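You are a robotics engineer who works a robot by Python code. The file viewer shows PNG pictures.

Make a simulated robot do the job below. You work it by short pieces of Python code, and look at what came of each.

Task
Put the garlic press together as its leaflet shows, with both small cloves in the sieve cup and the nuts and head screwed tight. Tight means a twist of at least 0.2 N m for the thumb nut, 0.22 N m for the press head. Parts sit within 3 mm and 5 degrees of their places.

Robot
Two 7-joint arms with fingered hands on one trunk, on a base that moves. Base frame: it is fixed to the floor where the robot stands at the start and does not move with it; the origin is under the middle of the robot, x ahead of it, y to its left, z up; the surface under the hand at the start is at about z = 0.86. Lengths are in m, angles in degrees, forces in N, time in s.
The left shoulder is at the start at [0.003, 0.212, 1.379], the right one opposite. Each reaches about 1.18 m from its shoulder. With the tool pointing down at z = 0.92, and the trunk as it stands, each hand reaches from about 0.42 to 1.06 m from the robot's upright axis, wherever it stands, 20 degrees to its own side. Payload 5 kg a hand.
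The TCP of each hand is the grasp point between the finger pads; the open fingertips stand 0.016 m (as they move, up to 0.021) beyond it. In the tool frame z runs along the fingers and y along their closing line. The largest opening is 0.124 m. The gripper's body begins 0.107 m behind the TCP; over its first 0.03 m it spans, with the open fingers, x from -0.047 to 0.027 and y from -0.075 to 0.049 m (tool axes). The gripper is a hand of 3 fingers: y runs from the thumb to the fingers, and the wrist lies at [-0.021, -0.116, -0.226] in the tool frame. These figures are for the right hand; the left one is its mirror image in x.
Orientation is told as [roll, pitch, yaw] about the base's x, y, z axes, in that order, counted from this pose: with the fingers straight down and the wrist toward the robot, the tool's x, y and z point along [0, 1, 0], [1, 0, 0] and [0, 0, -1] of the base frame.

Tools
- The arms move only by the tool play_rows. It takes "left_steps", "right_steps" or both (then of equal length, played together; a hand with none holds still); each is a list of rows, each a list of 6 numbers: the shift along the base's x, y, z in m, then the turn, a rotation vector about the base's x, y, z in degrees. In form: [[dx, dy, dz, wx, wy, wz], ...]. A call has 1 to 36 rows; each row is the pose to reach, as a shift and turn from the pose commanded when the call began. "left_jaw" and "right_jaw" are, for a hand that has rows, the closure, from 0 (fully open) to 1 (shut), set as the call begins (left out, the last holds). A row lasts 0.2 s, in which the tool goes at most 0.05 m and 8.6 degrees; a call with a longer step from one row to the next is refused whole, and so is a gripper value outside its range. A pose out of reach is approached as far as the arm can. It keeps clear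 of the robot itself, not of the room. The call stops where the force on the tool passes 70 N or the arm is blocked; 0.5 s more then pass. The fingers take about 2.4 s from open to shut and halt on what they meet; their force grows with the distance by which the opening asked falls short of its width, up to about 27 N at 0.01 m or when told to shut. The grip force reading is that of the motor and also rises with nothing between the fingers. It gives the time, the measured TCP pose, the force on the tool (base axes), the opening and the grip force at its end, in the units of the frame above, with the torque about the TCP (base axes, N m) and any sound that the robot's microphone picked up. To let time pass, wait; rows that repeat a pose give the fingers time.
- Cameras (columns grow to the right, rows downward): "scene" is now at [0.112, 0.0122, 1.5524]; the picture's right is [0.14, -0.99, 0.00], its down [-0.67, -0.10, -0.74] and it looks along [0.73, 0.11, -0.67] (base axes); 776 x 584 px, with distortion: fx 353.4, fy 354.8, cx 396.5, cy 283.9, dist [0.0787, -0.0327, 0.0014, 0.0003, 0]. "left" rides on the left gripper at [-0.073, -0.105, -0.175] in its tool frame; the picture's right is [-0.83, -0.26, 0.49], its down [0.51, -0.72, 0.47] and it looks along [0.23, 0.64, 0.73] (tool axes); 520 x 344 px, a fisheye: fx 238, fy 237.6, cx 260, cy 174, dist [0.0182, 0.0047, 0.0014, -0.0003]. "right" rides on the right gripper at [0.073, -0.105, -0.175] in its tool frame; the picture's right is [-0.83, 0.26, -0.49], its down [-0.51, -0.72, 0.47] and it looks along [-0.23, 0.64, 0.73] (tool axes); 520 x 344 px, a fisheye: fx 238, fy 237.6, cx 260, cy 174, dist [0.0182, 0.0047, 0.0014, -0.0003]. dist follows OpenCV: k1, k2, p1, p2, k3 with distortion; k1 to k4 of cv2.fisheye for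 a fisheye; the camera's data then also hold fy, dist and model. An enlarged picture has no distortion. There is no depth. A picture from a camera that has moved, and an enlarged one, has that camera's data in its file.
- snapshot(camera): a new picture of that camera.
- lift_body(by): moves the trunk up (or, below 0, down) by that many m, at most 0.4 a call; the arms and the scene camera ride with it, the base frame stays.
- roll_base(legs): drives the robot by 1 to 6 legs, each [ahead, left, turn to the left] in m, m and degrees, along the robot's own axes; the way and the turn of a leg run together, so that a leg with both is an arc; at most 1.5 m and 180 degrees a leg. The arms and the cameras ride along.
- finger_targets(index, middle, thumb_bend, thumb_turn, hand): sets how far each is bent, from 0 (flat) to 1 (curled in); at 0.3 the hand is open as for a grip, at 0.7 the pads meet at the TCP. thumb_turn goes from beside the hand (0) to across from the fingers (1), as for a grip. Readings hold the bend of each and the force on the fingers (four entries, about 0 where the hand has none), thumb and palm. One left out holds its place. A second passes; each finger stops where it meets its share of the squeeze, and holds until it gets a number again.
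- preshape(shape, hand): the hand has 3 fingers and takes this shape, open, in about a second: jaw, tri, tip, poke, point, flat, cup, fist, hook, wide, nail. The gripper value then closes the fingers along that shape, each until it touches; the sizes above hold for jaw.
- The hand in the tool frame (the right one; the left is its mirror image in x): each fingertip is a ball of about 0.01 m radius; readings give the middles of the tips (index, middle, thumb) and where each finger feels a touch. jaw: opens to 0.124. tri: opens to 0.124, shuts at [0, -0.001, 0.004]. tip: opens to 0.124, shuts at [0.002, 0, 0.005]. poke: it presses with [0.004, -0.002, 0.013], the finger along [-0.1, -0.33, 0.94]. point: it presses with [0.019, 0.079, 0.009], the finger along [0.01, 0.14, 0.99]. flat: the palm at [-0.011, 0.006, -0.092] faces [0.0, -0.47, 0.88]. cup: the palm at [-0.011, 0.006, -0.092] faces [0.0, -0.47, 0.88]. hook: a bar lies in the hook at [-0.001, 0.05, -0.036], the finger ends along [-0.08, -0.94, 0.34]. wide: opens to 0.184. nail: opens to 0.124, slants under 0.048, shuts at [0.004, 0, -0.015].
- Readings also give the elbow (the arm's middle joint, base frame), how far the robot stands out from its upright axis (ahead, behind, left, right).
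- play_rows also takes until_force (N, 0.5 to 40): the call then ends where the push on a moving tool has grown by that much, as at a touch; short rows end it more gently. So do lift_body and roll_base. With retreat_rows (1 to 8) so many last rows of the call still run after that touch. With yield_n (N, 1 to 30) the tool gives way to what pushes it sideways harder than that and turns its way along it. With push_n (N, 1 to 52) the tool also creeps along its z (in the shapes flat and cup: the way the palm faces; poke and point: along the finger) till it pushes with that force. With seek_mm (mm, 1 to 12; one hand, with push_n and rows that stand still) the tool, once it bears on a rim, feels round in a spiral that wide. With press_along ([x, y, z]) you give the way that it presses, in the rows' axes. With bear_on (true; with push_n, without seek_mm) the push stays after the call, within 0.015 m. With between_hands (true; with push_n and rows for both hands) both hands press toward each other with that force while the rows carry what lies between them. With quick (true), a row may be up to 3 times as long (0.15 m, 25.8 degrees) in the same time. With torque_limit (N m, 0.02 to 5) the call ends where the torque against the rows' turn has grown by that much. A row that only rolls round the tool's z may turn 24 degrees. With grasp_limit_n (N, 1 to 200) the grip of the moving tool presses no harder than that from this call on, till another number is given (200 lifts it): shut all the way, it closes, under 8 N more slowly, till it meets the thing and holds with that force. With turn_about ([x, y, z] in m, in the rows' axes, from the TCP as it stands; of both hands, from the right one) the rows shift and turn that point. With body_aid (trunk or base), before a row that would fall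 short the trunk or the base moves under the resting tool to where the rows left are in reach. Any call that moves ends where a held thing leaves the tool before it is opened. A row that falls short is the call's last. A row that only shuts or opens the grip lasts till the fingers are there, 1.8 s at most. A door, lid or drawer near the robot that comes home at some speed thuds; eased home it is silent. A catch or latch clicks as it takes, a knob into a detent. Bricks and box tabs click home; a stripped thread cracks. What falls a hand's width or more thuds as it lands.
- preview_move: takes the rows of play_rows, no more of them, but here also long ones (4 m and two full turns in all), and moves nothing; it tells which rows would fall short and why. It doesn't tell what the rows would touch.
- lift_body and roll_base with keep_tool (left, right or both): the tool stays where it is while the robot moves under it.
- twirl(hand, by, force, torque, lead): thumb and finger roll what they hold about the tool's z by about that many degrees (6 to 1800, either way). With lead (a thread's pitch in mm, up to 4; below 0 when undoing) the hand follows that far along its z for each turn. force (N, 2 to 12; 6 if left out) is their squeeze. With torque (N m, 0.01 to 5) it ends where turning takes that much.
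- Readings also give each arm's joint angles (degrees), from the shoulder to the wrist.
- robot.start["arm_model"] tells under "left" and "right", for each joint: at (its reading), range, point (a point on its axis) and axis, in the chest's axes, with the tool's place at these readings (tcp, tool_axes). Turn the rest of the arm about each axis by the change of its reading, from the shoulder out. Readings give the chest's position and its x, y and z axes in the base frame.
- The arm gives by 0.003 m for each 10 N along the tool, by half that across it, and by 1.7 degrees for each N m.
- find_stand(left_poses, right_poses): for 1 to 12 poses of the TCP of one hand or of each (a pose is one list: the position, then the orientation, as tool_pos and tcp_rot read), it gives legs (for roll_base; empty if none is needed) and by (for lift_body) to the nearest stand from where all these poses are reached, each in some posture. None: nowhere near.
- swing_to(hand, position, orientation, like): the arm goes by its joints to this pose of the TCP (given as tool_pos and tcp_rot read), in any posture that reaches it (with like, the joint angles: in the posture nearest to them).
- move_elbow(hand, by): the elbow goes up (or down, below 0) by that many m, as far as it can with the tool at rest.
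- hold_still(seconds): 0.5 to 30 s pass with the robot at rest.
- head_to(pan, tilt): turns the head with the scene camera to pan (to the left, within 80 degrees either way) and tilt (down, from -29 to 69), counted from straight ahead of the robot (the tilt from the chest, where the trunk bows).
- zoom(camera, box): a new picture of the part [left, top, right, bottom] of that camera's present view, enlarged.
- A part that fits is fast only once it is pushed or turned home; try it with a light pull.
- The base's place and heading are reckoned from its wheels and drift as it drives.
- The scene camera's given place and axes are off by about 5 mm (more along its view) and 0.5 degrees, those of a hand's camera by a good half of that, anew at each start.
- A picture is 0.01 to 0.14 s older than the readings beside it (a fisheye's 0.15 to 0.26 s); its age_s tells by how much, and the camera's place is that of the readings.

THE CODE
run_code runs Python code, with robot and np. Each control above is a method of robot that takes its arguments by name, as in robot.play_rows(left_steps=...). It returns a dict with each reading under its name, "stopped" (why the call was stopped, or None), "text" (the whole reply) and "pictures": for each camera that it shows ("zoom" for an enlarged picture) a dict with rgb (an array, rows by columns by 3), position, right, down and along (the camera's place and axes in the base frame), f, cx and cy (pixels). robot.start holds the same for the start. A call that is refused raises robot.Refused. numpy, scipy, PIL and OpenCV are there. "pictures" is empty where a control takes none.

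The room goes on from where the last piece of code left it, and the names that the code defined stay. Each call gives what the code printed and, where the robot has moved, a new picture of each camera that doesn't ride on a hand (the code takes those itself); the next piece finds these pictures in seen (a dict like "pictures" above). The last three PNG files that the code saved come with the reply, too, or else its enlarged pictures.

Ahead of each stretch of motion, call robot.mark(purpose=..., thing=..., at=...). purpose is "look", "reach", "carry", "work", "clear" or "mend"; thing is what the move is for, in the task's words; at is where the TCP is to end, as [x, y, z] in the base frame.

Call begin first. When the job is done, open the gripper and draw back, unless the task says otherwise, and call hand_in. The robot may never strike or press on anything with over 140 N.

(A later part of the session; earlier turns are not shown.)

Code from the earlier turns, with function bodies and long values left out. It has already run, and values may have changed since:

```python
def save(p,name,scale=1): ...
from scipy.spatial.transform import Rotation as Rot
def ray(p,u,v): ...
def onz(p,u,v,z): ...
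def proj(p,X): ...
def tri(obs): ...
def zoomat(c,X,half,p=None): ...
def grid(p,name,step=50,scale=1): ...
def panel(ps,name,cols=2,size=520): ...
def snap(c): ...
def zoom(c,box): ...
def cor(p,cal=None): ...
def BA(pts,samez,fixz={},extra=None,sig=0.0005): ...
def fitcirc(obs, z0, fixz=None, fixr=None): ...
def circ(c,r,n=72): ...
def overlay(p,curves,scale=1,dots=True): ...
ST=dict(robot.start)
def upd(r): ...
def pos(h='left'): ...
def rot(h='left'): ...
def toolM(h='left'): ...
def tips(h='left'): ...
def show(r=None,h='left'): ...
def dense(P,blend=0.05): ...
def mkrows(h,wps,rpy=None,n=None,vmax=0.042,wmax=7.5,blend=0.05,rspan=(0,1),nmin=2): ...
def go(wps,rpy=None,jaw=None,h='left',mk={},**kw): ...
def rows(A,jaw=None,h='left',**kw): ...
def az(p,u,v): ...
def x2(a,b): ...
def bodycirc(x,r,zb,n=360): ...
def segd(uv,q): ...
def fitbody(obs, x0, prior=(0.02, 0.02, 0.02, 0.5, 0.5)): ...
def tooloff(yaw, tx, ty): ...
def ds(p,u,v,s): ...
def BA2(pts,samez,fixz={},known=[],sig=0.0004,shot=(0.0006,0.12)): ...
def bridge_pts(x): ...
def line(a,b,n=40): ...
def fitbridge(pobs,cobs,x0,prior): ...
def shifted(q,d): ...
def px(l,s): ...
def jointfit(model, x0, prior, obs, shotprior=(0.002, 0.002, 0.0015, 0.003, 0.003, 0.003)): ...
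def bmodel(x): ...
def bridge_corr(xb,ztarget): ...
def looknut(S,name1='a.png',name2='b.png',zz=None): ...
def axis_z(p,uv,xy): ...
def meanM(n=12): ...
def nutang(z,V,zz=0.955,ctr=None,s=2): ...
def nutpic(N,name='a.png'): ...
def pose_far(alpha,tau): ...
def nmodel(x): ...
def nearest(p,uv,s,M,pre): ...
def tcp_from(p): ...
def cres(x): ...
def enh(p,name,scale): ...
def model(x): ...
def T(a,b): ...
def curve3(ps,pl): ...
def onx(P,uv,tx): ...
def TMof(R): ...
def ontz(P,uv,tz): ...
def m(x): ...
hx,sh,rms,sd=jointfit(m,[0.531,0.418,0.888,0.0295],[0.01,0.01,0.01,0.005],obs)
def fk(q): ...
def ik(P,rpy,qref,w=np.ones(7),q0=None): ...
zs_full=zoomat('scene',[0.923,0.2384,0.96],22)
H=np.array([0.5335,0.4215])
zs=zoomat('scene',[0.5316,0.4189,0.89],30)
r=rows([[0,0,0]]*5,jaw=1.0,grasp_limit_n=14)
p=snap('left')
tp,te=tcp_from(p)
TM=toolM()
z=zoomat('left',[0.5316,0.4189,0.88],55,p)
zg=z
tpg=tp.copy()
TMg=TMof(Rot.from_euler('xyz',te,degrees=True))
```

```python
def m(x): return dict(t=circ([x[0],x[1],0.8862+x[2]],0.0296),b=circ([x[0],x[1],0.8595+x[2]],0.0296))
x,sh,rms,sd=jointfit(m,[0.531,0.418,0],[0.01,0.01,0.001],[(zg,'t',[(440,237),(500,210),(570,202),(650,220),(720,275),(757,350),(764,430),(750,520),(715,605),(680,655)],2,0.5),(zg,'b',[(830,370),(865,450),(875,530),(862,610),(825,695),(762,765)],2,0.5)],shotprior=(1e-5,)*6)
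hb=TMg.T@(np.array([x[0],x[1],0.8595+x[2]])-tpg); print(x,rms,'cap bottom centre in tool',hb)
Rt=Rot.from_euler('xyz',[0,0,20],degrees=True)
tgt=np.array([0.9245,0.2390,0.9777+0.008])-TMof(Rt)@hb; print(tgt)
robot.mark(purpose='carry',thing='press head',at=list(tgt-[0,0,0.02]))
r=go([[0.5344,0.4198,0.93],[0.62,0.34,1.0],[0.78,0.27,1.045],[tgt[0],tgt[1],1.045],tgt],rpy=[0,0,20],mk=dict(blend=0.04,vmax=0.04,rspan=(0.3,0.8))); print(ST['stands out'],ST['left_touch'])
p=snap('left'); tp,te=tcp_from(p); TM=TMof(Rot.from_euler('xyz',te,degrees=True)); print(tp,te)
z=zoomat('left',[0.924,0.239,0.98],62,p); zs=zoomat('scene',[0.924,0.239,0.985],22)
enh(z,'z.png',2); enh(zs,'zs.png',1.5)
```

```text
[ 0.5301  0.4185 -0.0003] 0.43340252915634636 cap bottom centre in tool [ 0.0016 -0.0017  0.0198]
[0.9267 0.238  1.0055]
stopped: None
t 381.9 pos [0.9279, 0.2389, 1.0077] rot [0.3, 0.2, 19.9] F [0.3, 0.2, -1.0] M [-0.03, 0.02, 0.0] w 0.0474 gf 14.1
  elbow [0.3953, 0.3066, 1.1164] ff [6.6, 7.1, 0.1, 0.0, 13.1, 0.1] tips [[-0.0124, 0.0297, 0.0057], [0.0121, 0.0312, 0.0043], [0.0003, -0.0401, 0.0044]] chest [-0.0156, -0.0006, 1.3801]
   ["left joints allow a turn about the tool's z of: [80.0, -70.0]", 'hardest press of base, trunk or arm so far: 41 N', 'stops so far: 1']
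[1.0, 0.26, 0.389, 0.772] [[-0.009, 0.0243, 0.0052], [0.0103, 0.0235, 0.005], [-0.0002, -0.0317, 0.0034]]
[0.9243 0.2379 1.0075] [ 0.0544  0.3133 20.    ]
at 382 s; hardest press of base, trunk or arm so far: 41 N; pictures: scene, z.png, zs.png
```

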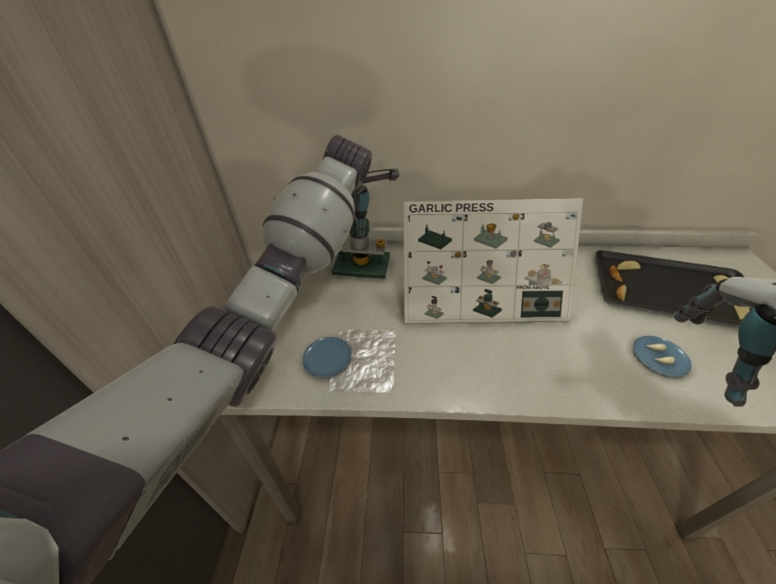

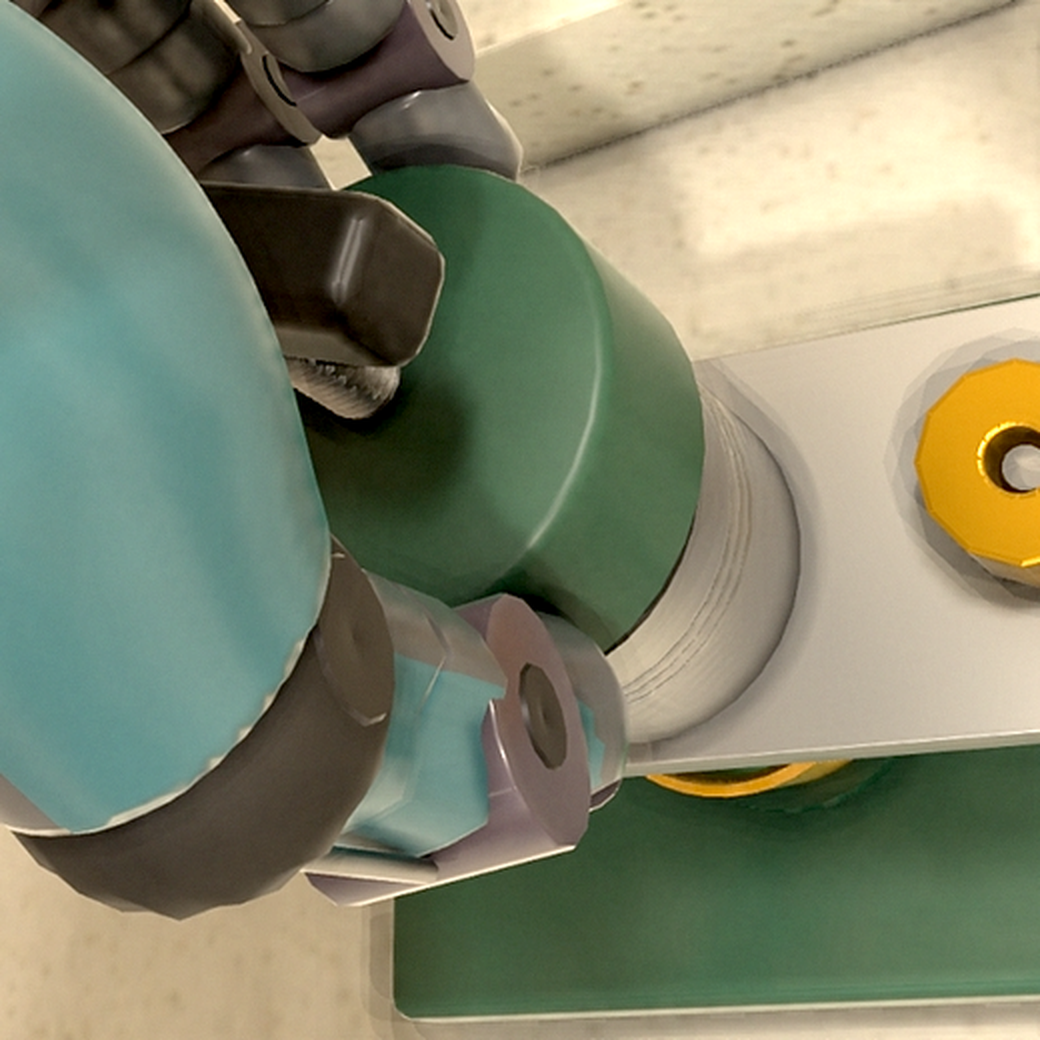

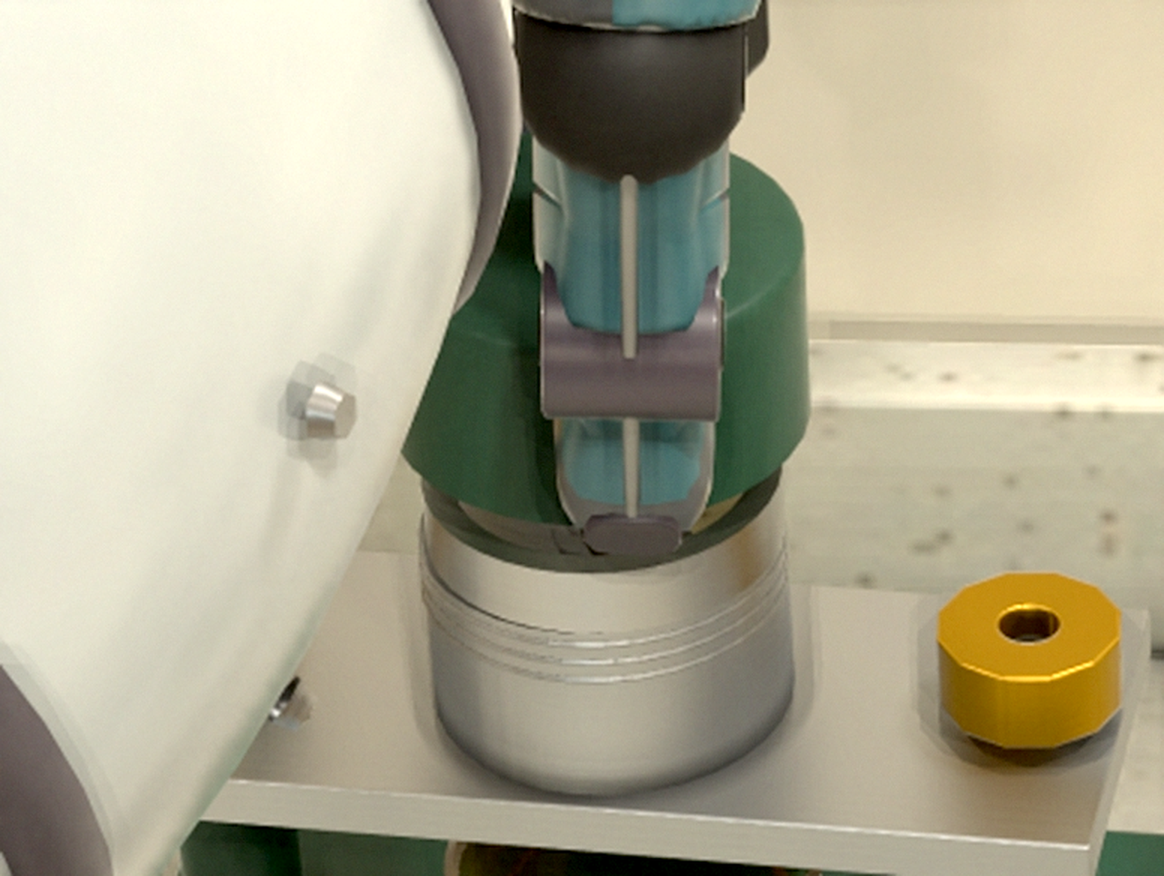

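```python
def model(x):
    bc=x[:3]; R=Rot.from_rotvec([x[5],x[6],0]).as_matrix()
    def cr(dz,r): return bc+(circ([0,0,dz],r))@R.T
    return dict(t=cr(0.0267,0.0296),b=cr(0,0.0296),ro=circ([x[3],x[4],0.9777],0.0257),bb=circ([x[3],x[4],0.9388],0.0257),nr=np.array([[x[3]+0.003,x[4]-0.0607,0.9545]]))
obs=[(z,'t',[(340,189),(380,174),(440,164),(510,180),(565,222),(600,280),(611,350),(600,425),(570,497),(530,555)],2,0.4),
(z,'b',[(665,315),(693,370),(703,440),(695,520),(668,585),(630,632),(606,652)],2,0.5),
(z,'bb',[(745,425),(785,475),(800,545),(790,610),(760,675),(715,720),(660,741)],2,0.5),
(z,'nr',(1014,457),2,0.15),
(zs,'t',[(730,153),(775,182),(803,228)],1.5,0.4),
(zs,'b',[(405,455),(450,495),(510,517),(560,525),(712,503),(760,480),(795,445),(809,410)],1.5,0.5),
(zs,'ro',[(424,490),(470,542),(530,565),(600,572),(680,558),(740,530),(778,485)],1.5,0.5),
(zs,'bb',[(437,715),(480,765),(545,789),(610,795),(690,782),(755,748),(792,690)],1.5,0.4),
(zs,'nr',(1028,624),1.5,0.15)]
pb=tp+TM@hb; print('pred',pb)
x,sh,rms,sd=jointfit(model,[*pb,0.924,0.2387,0,0],[0.004,0.004,0.0012,0.003,0.003,0.01,0.01],obs)
print(x,sh,rms,sd); print('offset',x[:2]-x[3:5],'gap',x[2]-0.9777)
M=model(x)
save(overlay(zs,[M[k] for k in ('t','b','ro','bb','nr')],1.5),'a.png')
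```

```text
pred [0.922  0.2388 0.9878]
[ 0.9247  0.2373  0.9878  0.9246  0.2386 -0.0018  0.0108] [ 0.0025 -0.0012 -0.0002 -0.0011 -0.0016 -0.0006] 0.641713394642489 [0.0007 0.0003 0.0006 0.0003 0.0003 0.0081 0.0119]
offset [ 0.0002 -0.0013] gap 0.010077417639719033
at 382 s; hardest press of base, trunk or arm so far: 41 N; pictures: a.png
```

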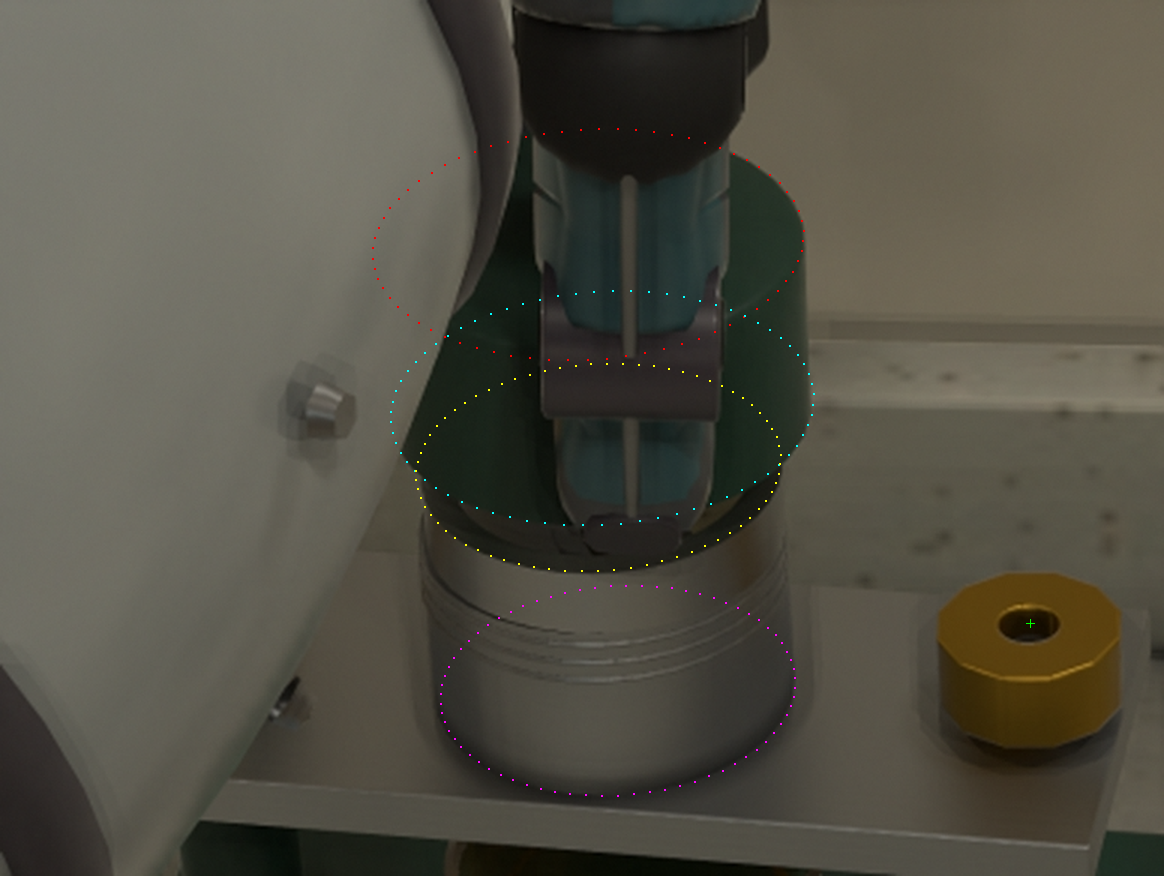

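```python
dx,dy=0.0002,0.001
A=[[dx,dy*0.7,-0.002]]+[[dx,dy,-d] for d in (0.005,0.008,0.011,0.014,0.017,0.020,0.023,0.026)]
r=rows(A,until_force=3)
p=snap('left'); tp,te=tcp_from(p); TM=TMof(Rot.from_euler('xyz',te,degrees=True)); print(tp,te,tp+TM@hb)
z=zoomat('left',[0.924,0.239,0.975],62,p); zs=zoomat('scene',[0.924,0.239,0.975],18)
enh(z,'z.png',2); enh(zs,'zs.png',1.5)
```

```text
stopped: stopped in row 9 (left hand): the force on the tool changed by as much as was asked; the commanded pose now lies on the row's line, as far along as the tool got
t 384.4 pos [0.9275, 0.2398, 0.9839] rot [0.1, 0.1, 20.0] F [0.2, 1.2, 1.4] M [0.0, -0.1, 0.01] w 0.047 gf 14.1
  elbow [0.3899, 0.3051, 1.1084] ff [7.3, 7.6, 0.0, 0.0, 13.5, 0.0] tips [[-0.0124, 0.0297, 0.0057], [0.0132, 0.0312, 0.0051], [0.0003, -0.0401, 0.0044]] chest [-0.0158, -0.0004, 1.38]
   ["left joints allow a turn about the tool's z of: [80.0, -70.0]", 'hardest press of base, trunk or arm so far: 41 N', 'stops so far: 1', "stopped in row 9 (left hand): the force on the tool changed by as much as was asked; the commanded pose now lies on the row's line, as far along as the tool got"]
[0.9247 0.2382 0.9841] [ 0.0111  0.0448 20.144 ] [0.9225 0.2392 0.9644]
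at 384 s; hardest press of base, trunk or arm so far: 41 N; pictures: scene, z.png, zs.png
```

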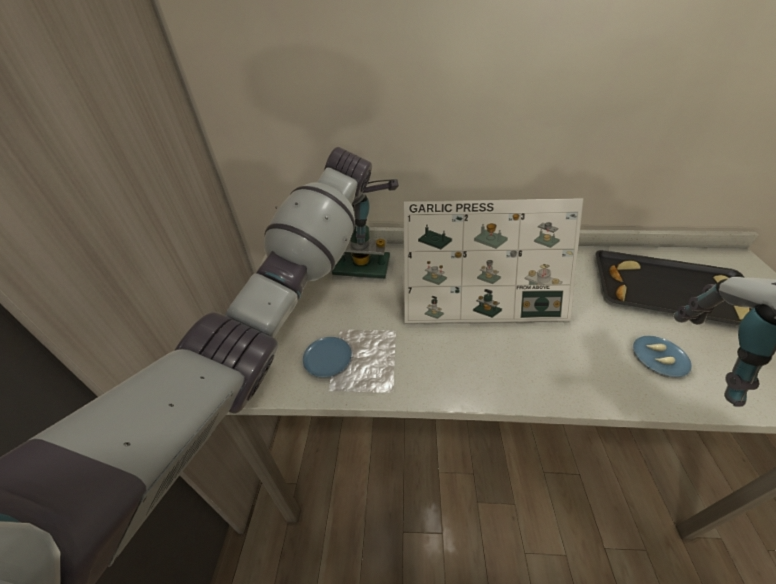

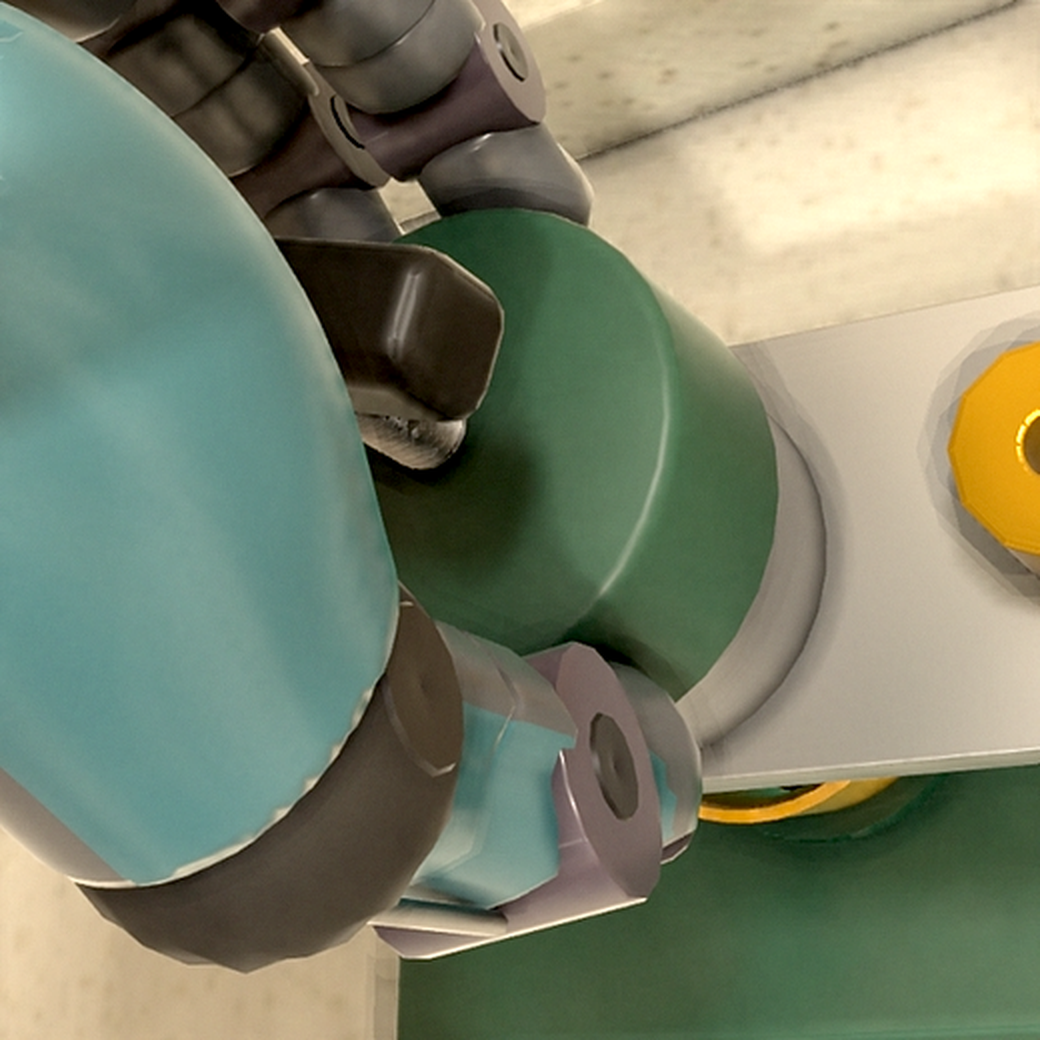

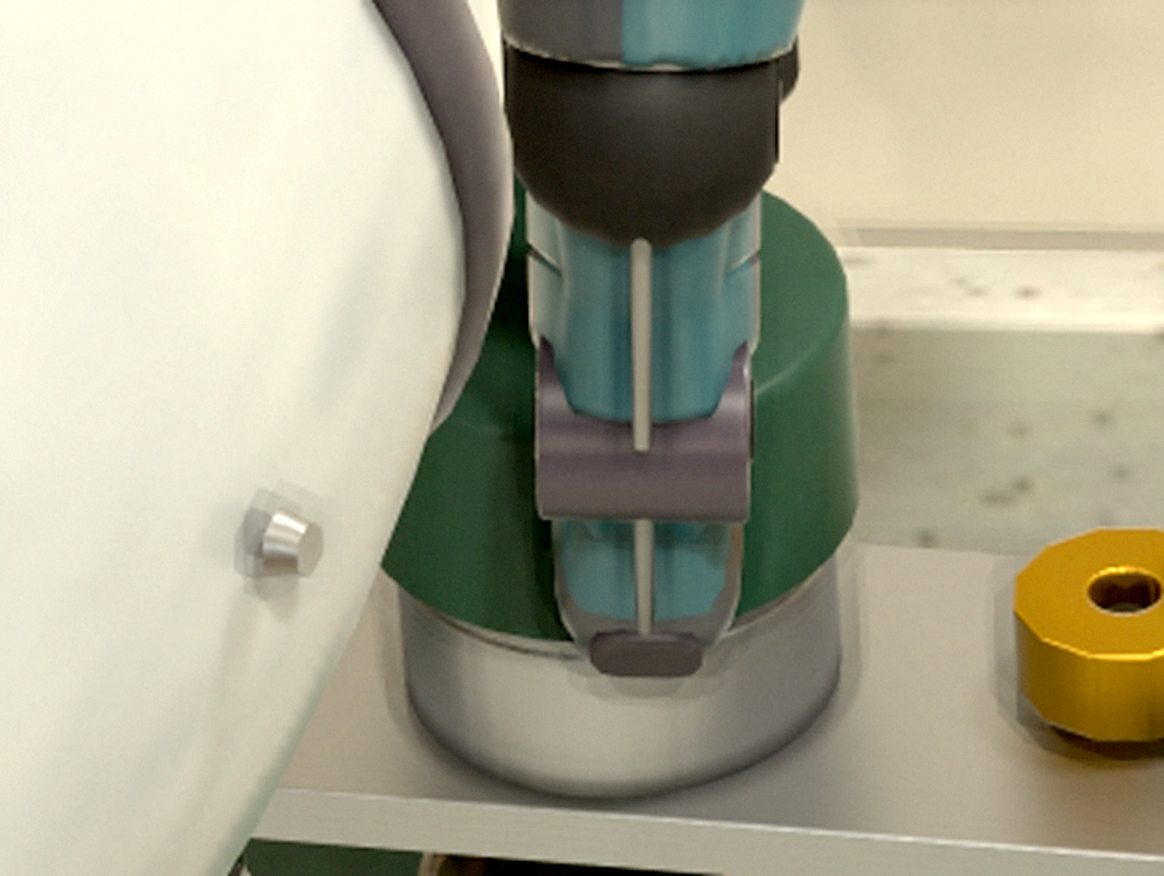

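```python
robot.mark(purpose='work',thing='press head',at=list(pos()))
def yawnow(): return ST['left_tcp_rot'][2]
def stroke(deg,step=12,tl=0.25,push=3,ctr=(0.001,-0.003),**kw):
    n=int(np.ceil(abs(deg)/step))+1; w=np.ones(n); w[0]=w[-1]=0.5; a=np.cumsum(w)/w.sum()*deg
    o=tooloff(yawnow(),*ctr)
    if push: kw['push_n']=push
    return rows([[0,0,0,0,0,q] for q in a],turn_about=[float(o[0]),float(o[1]),0.0],torque_limit=tl,**kw)
def look(name='zs.png'):
    global p,tp,te,TM,z,zs
    p=snap('left'); tp,te=tcp_from(p); TM=TMof(Rot.from_euler('xyz',te,degrees=True)); print('tcp',tp,te)
    z=zoomat('left',[0.924,0.239,0.975],70,p); zs=zoomat('scene',[0.924,0.239,0.975],24)
    enh(z,'z.png',2); enh(zs,name,1.5)
r=stroke(-68); look()
```

```text
stopped: None
t 386.6 pos [0.926, 0.2366, 0.9846] rot [0.2, 0.0, -47.8] F [0.2, 1.1, 0.8] M [-0.05, -0.03, -0.05] w 0.0468 gf 13.7
  elbow [0.4209, 0.3344, 1.1763] ff [6.9, 7.6, 0.1, 0.0, 14.0, 0.0] tips [[-0.0124, 0.0297, 0.0057], [0.0132, 0.0312, 0.0051], [0.0003, -0.0401, 0.0044]] chest [-0.0155, -0.0003, 1.38]
   ["left joints allow a turn about the tool's z of: [10.0, -130.0]", 'hardest press of base, trunk or arm so far: 41 N', 'stops so far: 1']
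tcp [0.9253 0.2378 0.9843] [  0.1194   0.0301 -47.8295]
at 387 s; hardest press of base, trunk or arm so far: 41 N; pictures: scene, z.png, zs.png
```

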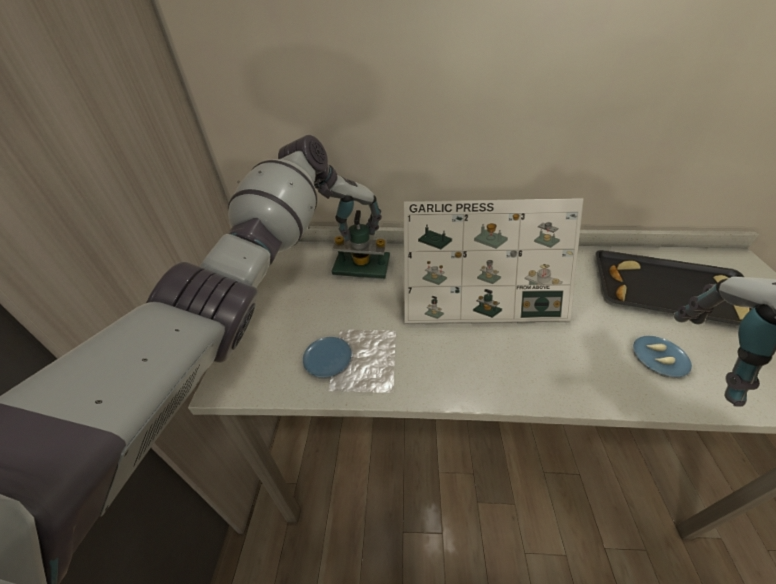

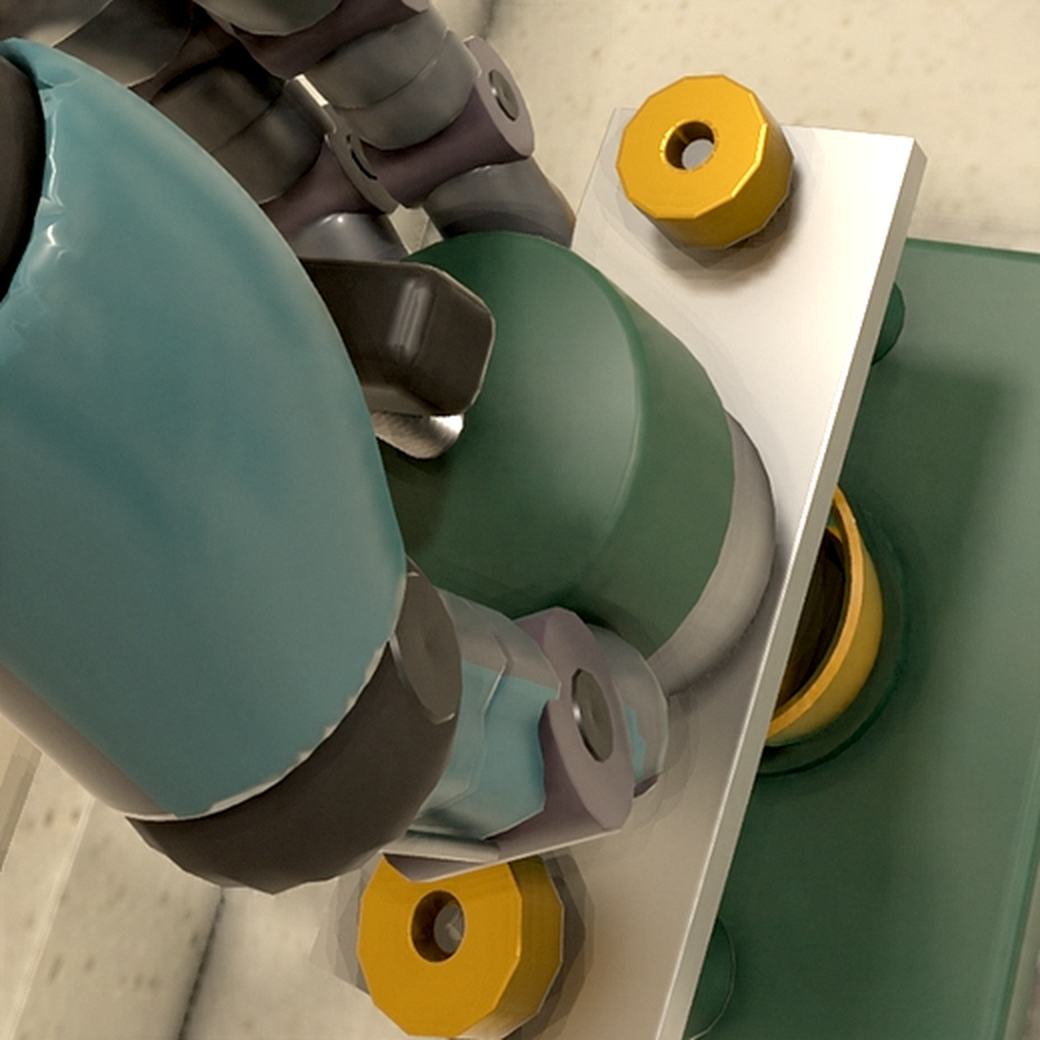

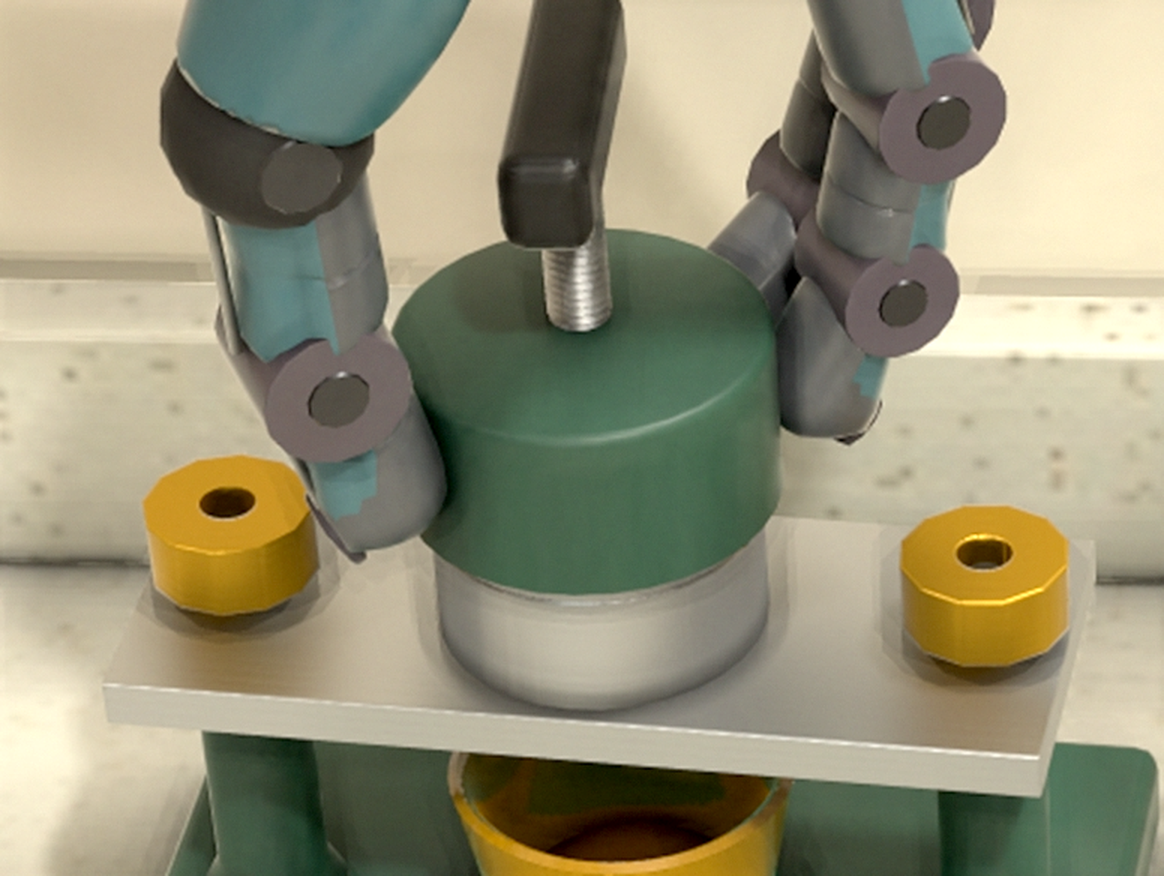

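```python
turned=68.; AXC=np.array([0.9244,0.2395])
def regrip(yaw=20,force=14,dz=0.0):
    r=rows([[0,0,0]],jaw=0.5)
    if r['stopped']: return r
    y0=yawnow(); P0=pos(); d=yaw-y0; n=max(2,int(np.ceil(abs(d)/17))+1); w=np.ones(n); w[0]=w[-1]=0.5; s=np.cumsum(w)/w.sum()
    zt=0.9838-0.0024*turned/360+dz; c0=P0[:2]+tooloff(y0,0.001,-0.003); A=[]
    for q in s:
        c=c0+(AXC-c0)*q*0.6; xy=c-tooloff(y0+d*q,0.001,-0.003)
        A.append([xy[0]-P0[0],xy[1]-P0[1],(zt-P0[2])*q,0,0,d*q])
    r=rows(A)
    if r['stopped']: return r
    return rows([[0,0,0]]*3,jaw=1.0,grasp_limit_n=force)
import io,contextlib
def brief(tag): print(tag,'t',ST['time'],ST['left_tool_pos'],ST['left_tcp_rot'],'F',ST['left_contact_force'],'M',ST['left_moment'],'ff',ST['left_finger forces'],'w',ST['left_grip_width'])
def cycles(k,tl=0.22):
    global turned,r
    for i in range(k):
        with contextlib.redirect_stdout(io.StringIO()): r=regrip()
        brief('grip  ')
        if r['stopped'] or ST['left_finger forces'][4]<6 or max(map(abs,ST['left_contact_force']))>8: print(r['text']); return
        y0=yawnow()
        with contextlib.redirect_stdout(io.StringIO()): r=stroke(-68,step=14,tl=tl)
        turned+=y0-yawnow(); brief('stroke'); print('turned',turned,r['stopped'],[l for l in r['text'].splitlines() if 'sound' in l or 'leant' in l])
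        if r['stopped'] or max(map(abs,ST['left_contact_force']))>8: return
cycles(3); look()
```

```text
grip   t 391.0 [0.9275, 0.239, 0.9812] [-0.1, 0.2, 19.6] F [-0.1, 1.2, -0.6] M [0.0, -0.02, 0.02] ff [7.0, 6.8, 0.0, 0.0, 13.0, 0.0] w 0.0477
stroke t 392.7 [0.9252, 0.2361, 0.9807] [0.3, 0.3, -48.4] F [1.4, -0.2, 1.6] M [-0.04, -0.02, 0.02] ff [7.0, 7.5, 0.0, 0.0, 13.3, 0.0] w 0.0484
turned 136.0 None []
grip   t 397.4 [0.9285, 0.2405, 0.9832] [0.3, 0.2, 20.2] F [-0.2, -0.1, 0.2] M [-0.04, 0.01, -0.01] ff [6.3, 7.5, 0.1, 0.0, 13.7, 0.0] w 0.0476
stroke t 399.1 [0.9265, 0.2364, 0.9822] [0.3, 0.4, -48.0] F [1.8, -1.0, 2.1] M [0.01, 0.02, 0.02] ff [7.2, 8.8, 0.0, 0.1, 13.7, 0.0] w 0.0476
turned 204.2 None []
grip   t 403.8 [0.9271, 0.2396, 0.9819] [0.0, 0.2, 19.8] F [-0.1, 0.0, 1.0] M [0.03, -0.03, -0.05] ff [6.0, 6.9, 0.0, 0.1, 13.8, 0.0] w 0.0469
stroke t 405.4 [0.9255, 0.2375, 0.9805] [0.2, 0.2, -48.3] F [1.2, -0.2, 3.6] M [-0.03, -0.02, 0.04] ff [6.8, 8.9, 0.0, 0.0, 14.5, 0.0] w 0.0462
turned 272.29999999999995 None []
tcp [0.9259 0.2381 0.9819] [  0.2107   0.1238 -48.2205]
at 405 s; hardest press of base, trunk or arm so far: 41 N; pictures: scene, z.png, zs.png
```

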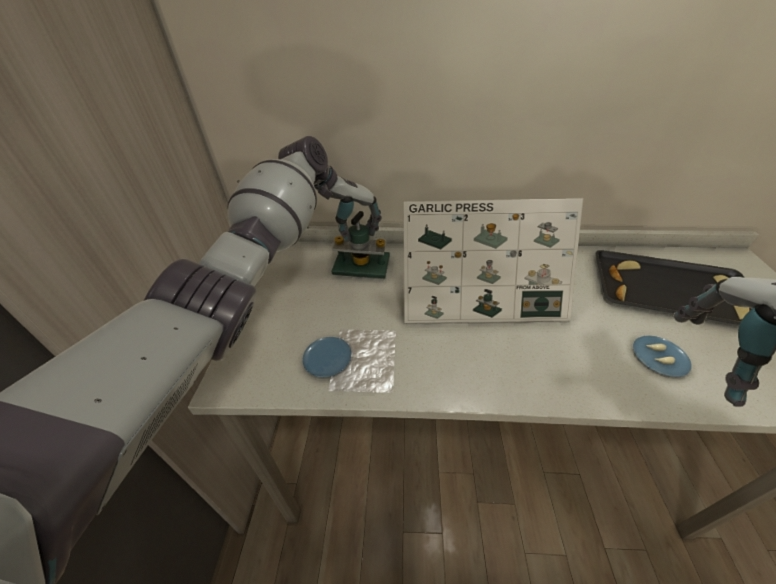

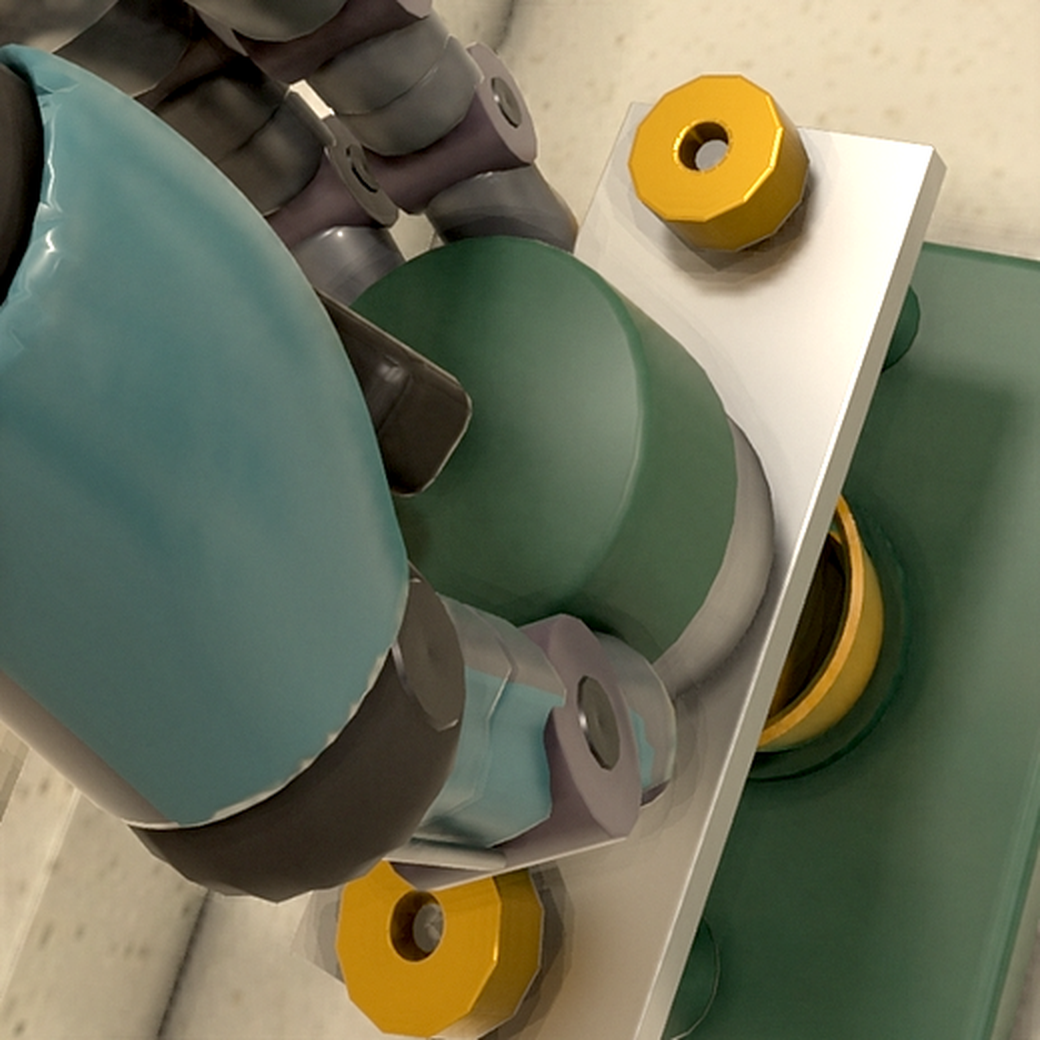

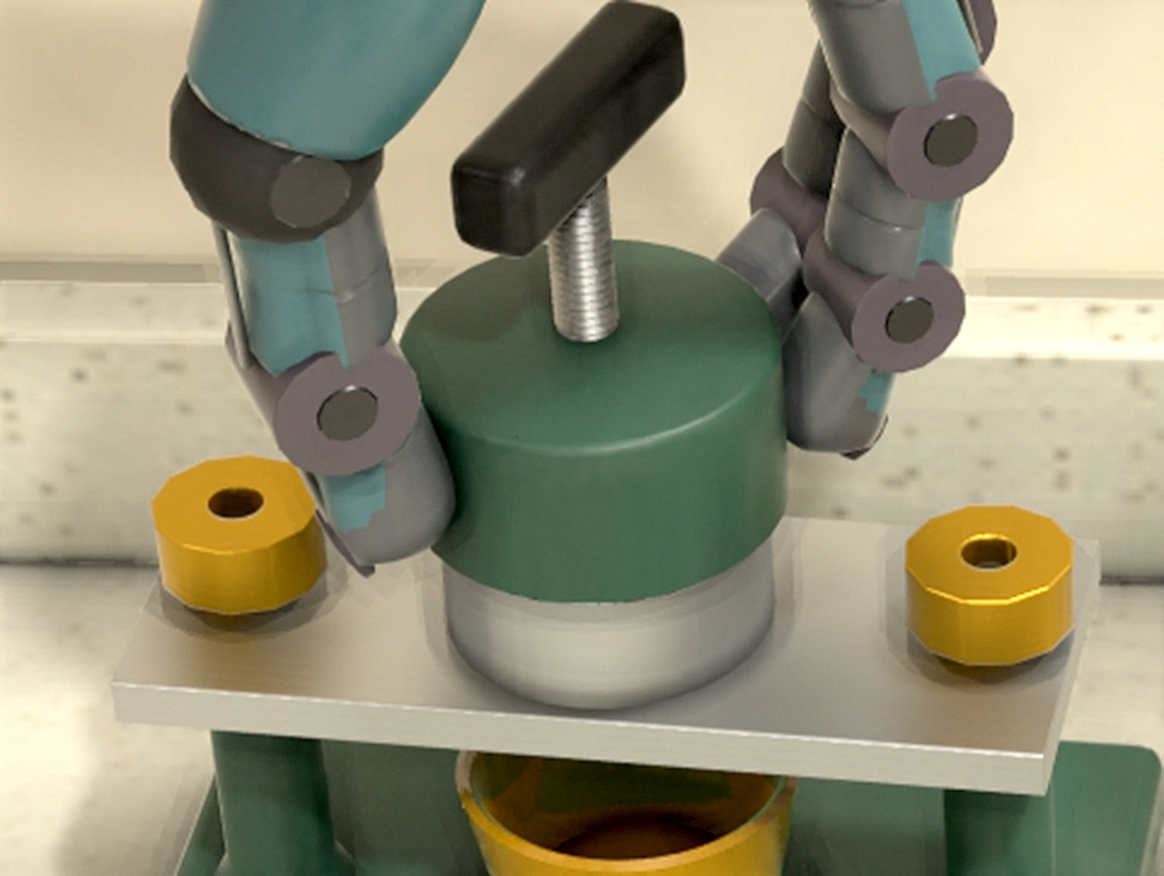

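```python
def cycles(k,tl=0.15,step=9,force=10):
    global turned,r
    for i in range(k):
        with contextlib.redirect_stdout(io.StringIO()): r=regrip(force=force,dz=-0.0006*turned/360+0.001)
        brief('grip  ')
        if r['stopped'] or ST['left_finger forces'][4]<6 or max(map(abs,ST['left_contact_force']))>8: print(r['text']); return
        y0=yawnow()
        with contextlib.redirect_stdout(io.StringIO()): r=stroke(-68,step=step,tl=tl)
        turned+=y0-yawnow(); brief('stroke'); print('turned',turned,r['stopped'],[l for l in r['text'].splitlines() if 'sound' in l or 'leant' in l])
        if r['stopped'] or max(map(abs,ST['left_contact_force']))>8 or ST['left_moment'][2]>0.12: return
cycles(3); look()
```

```text
grip   t 410.1 [0.9287, 0.2385, 0.9809] [0.0, 0.2, 20.0] F [1.0, -0.2, 0.4] M [-0.02, 0.04, -0.05] ff [4.7, 5.8, 0.1, 0.0, 9.1, 0.0] w 0.0488
stroke t 412.4 [0.9253, 0.2369, 0.9808] [0.0, 0.5, -48.0] F [-1.9, -1.6, 3.1] M [0.02, 0.0, 0.03] ff [4.9, 5.4, 0.1, 0.1, 9.3, 0.0] w 0.0487
turned 340.29999999999995 None []
grip   t 417.9 [0.9284, 0.239, 0.9799] [0.1, 0.0, 20.0] F [-0.4, 0.1, 0.3] M [0.02, -0.05, 0.04] ff [4.9, 4.6, 0.1, 0.1, 10.4, 0.0] w 0.0474
stroke t 420.0 [0.9261, 0.2355, 0.9801] [0.4, 0.0, -47.8] F [-1.2, -1.5, 2.4] M [0.01, 0.07, 0.02] ff [5.8, 5.2, 0.1, 0.1, 10.4, 0.0] w 0.0468
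turned 408.09999999999997 None []
grip   t 424.5 [0.9269, 0.2387, 0.9819] [0.0, 0.2, 19.7] F [1.6, -0.4, 0.8] M [0.01, 0.0, -0.04] ff [4.6, 5.2, 0.0, 0.0, 9.2, 0.0] w 0.0487
stroke t 426.8 [0.9245, 0.2357, 0.9812] [0.2, 0.4, -48.0] F [-2.0, -0.2, 2.0] M [0.06, 0.05, 0.04] ff [4.5, 5.3, 0.0, 0.1, 11.0, 0.1] w 0.0478
turned 475.79999999999995 None []
tcp [0.9245 0.2367 0.9811] [  0.1595   0.3507 -48.1095]
at 427 s; hardest press of base, trunk or arm so far: 41 N; pictures: scene, z.png, zs.png
```

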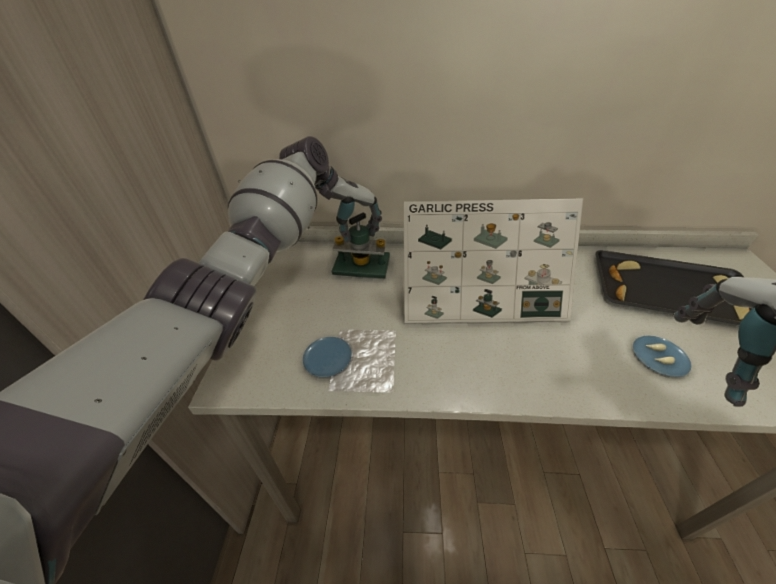

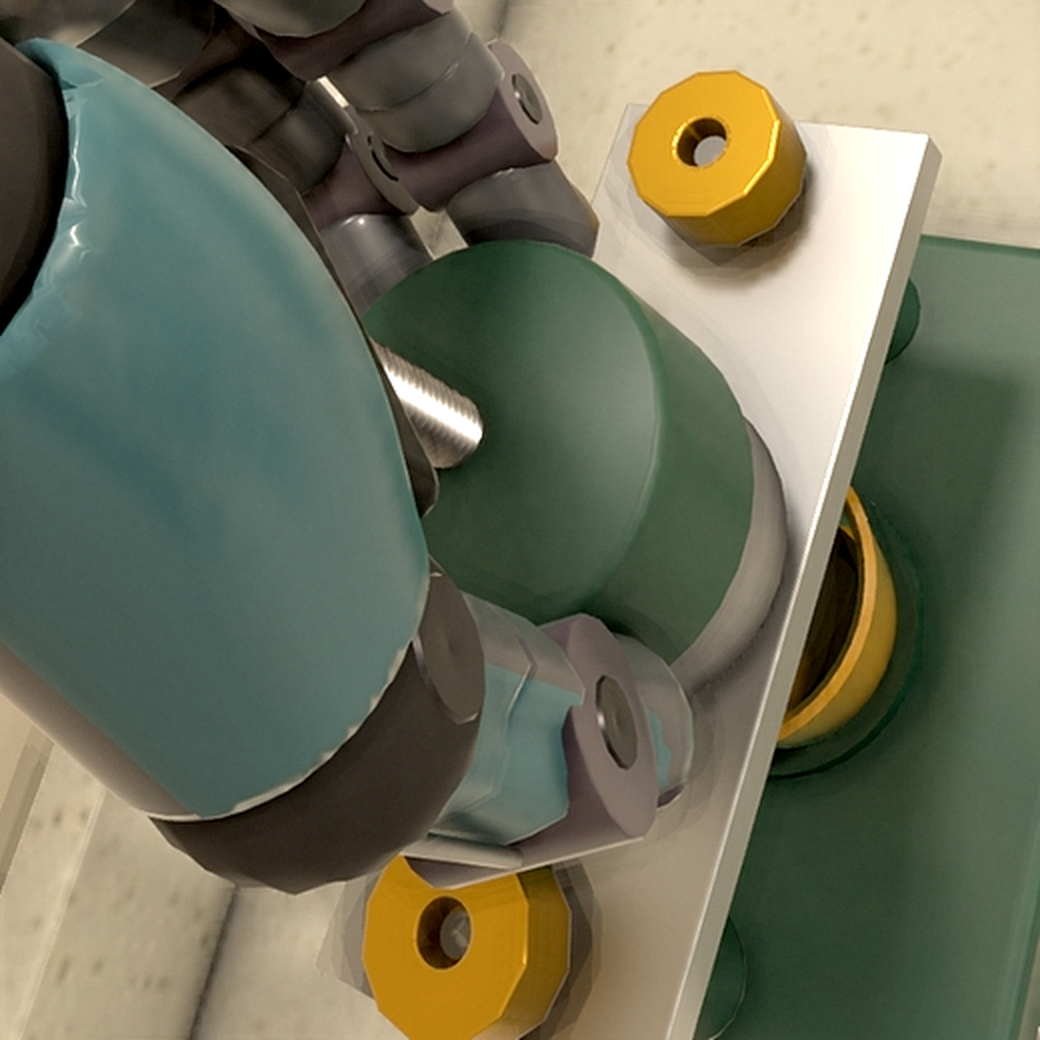

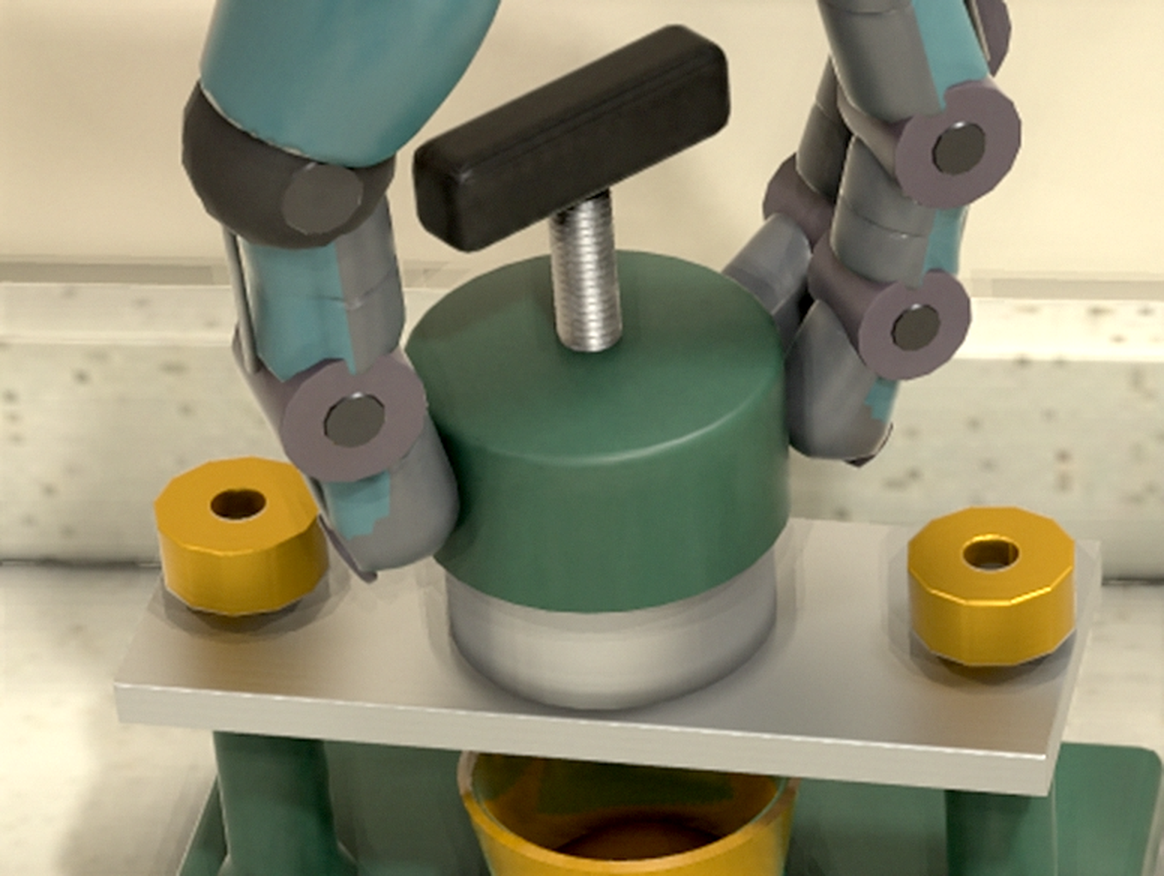

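```python
cycles(3); look()
```

```text
grip   t 431.4 [0.9273, 0.238, 0.9796] [0.0, 0.1, 19.7] F [0.5, -1.0, -0.2] M [-0.01, 0.0, -0.01] ff [4.9, 5.2, 0.0, 0.0, 9.8, 0.1] w 0.0486
stroke t 433.6 [0.9253, 0.2353, 0.9792] [0.3, 0.2, -48.2] F [-1.0, -0.8, 1.4] M [-0.02, 0.0, 0.0] ff [4.8, 5.5, 0.0, 0.0, 10.7, 0.1] w 0.049
turned 543.6999999999999 None []
grip   t 438.3 [0.927, 0.2409, 0.9795] [0.1, 0.3, 20.1] F [-0.1, -1.2, -0.3] M [0.0, 0.0, -0.01] ff [5.5, 4.2, 0.1, 0.1, 10.1, 0.0] w 0.0484
stroke t 440.5 [0.9251, 0.2386, 0.9801] [0.4, 0.1, -48.2] F [3.2, 0.3, 3.0] M [0.05, 0.01, 0.04] ff [5.5, 6.3, 0.0, 0.2, 9.5, 0.1] w 0.0487
turned 612.0 None []
grip   t 445.4 [0.9283, 0.2393, 0.977] [-0.1, 0.2, 20.0] F [0.2, -0.2, -0.5] M [-0.01, 0.03, -0.06] ff [4.3, 5.6, 0.0, 0.1, 8.8, 0.0] w 0.0493
stroke t 447.6 [0.9251, 0.2362, 0.9773] [0.3, 0.2, -47.9] F [0.6, 0.8, 3.7] M [0.03, 0.03, 0.04] ff [4.4, 6.2, 0.0, 0.0, 10.1, 0.0] w 0.0483
turned 679.9 None []
tcp [0.9251 0.2377 0.9773] [  0.4475   0.2223 -47.7955]
at 448 s; hardest press of base, trunk or arm so far: 41 N; pictures: scene, z.png, zs.png
```

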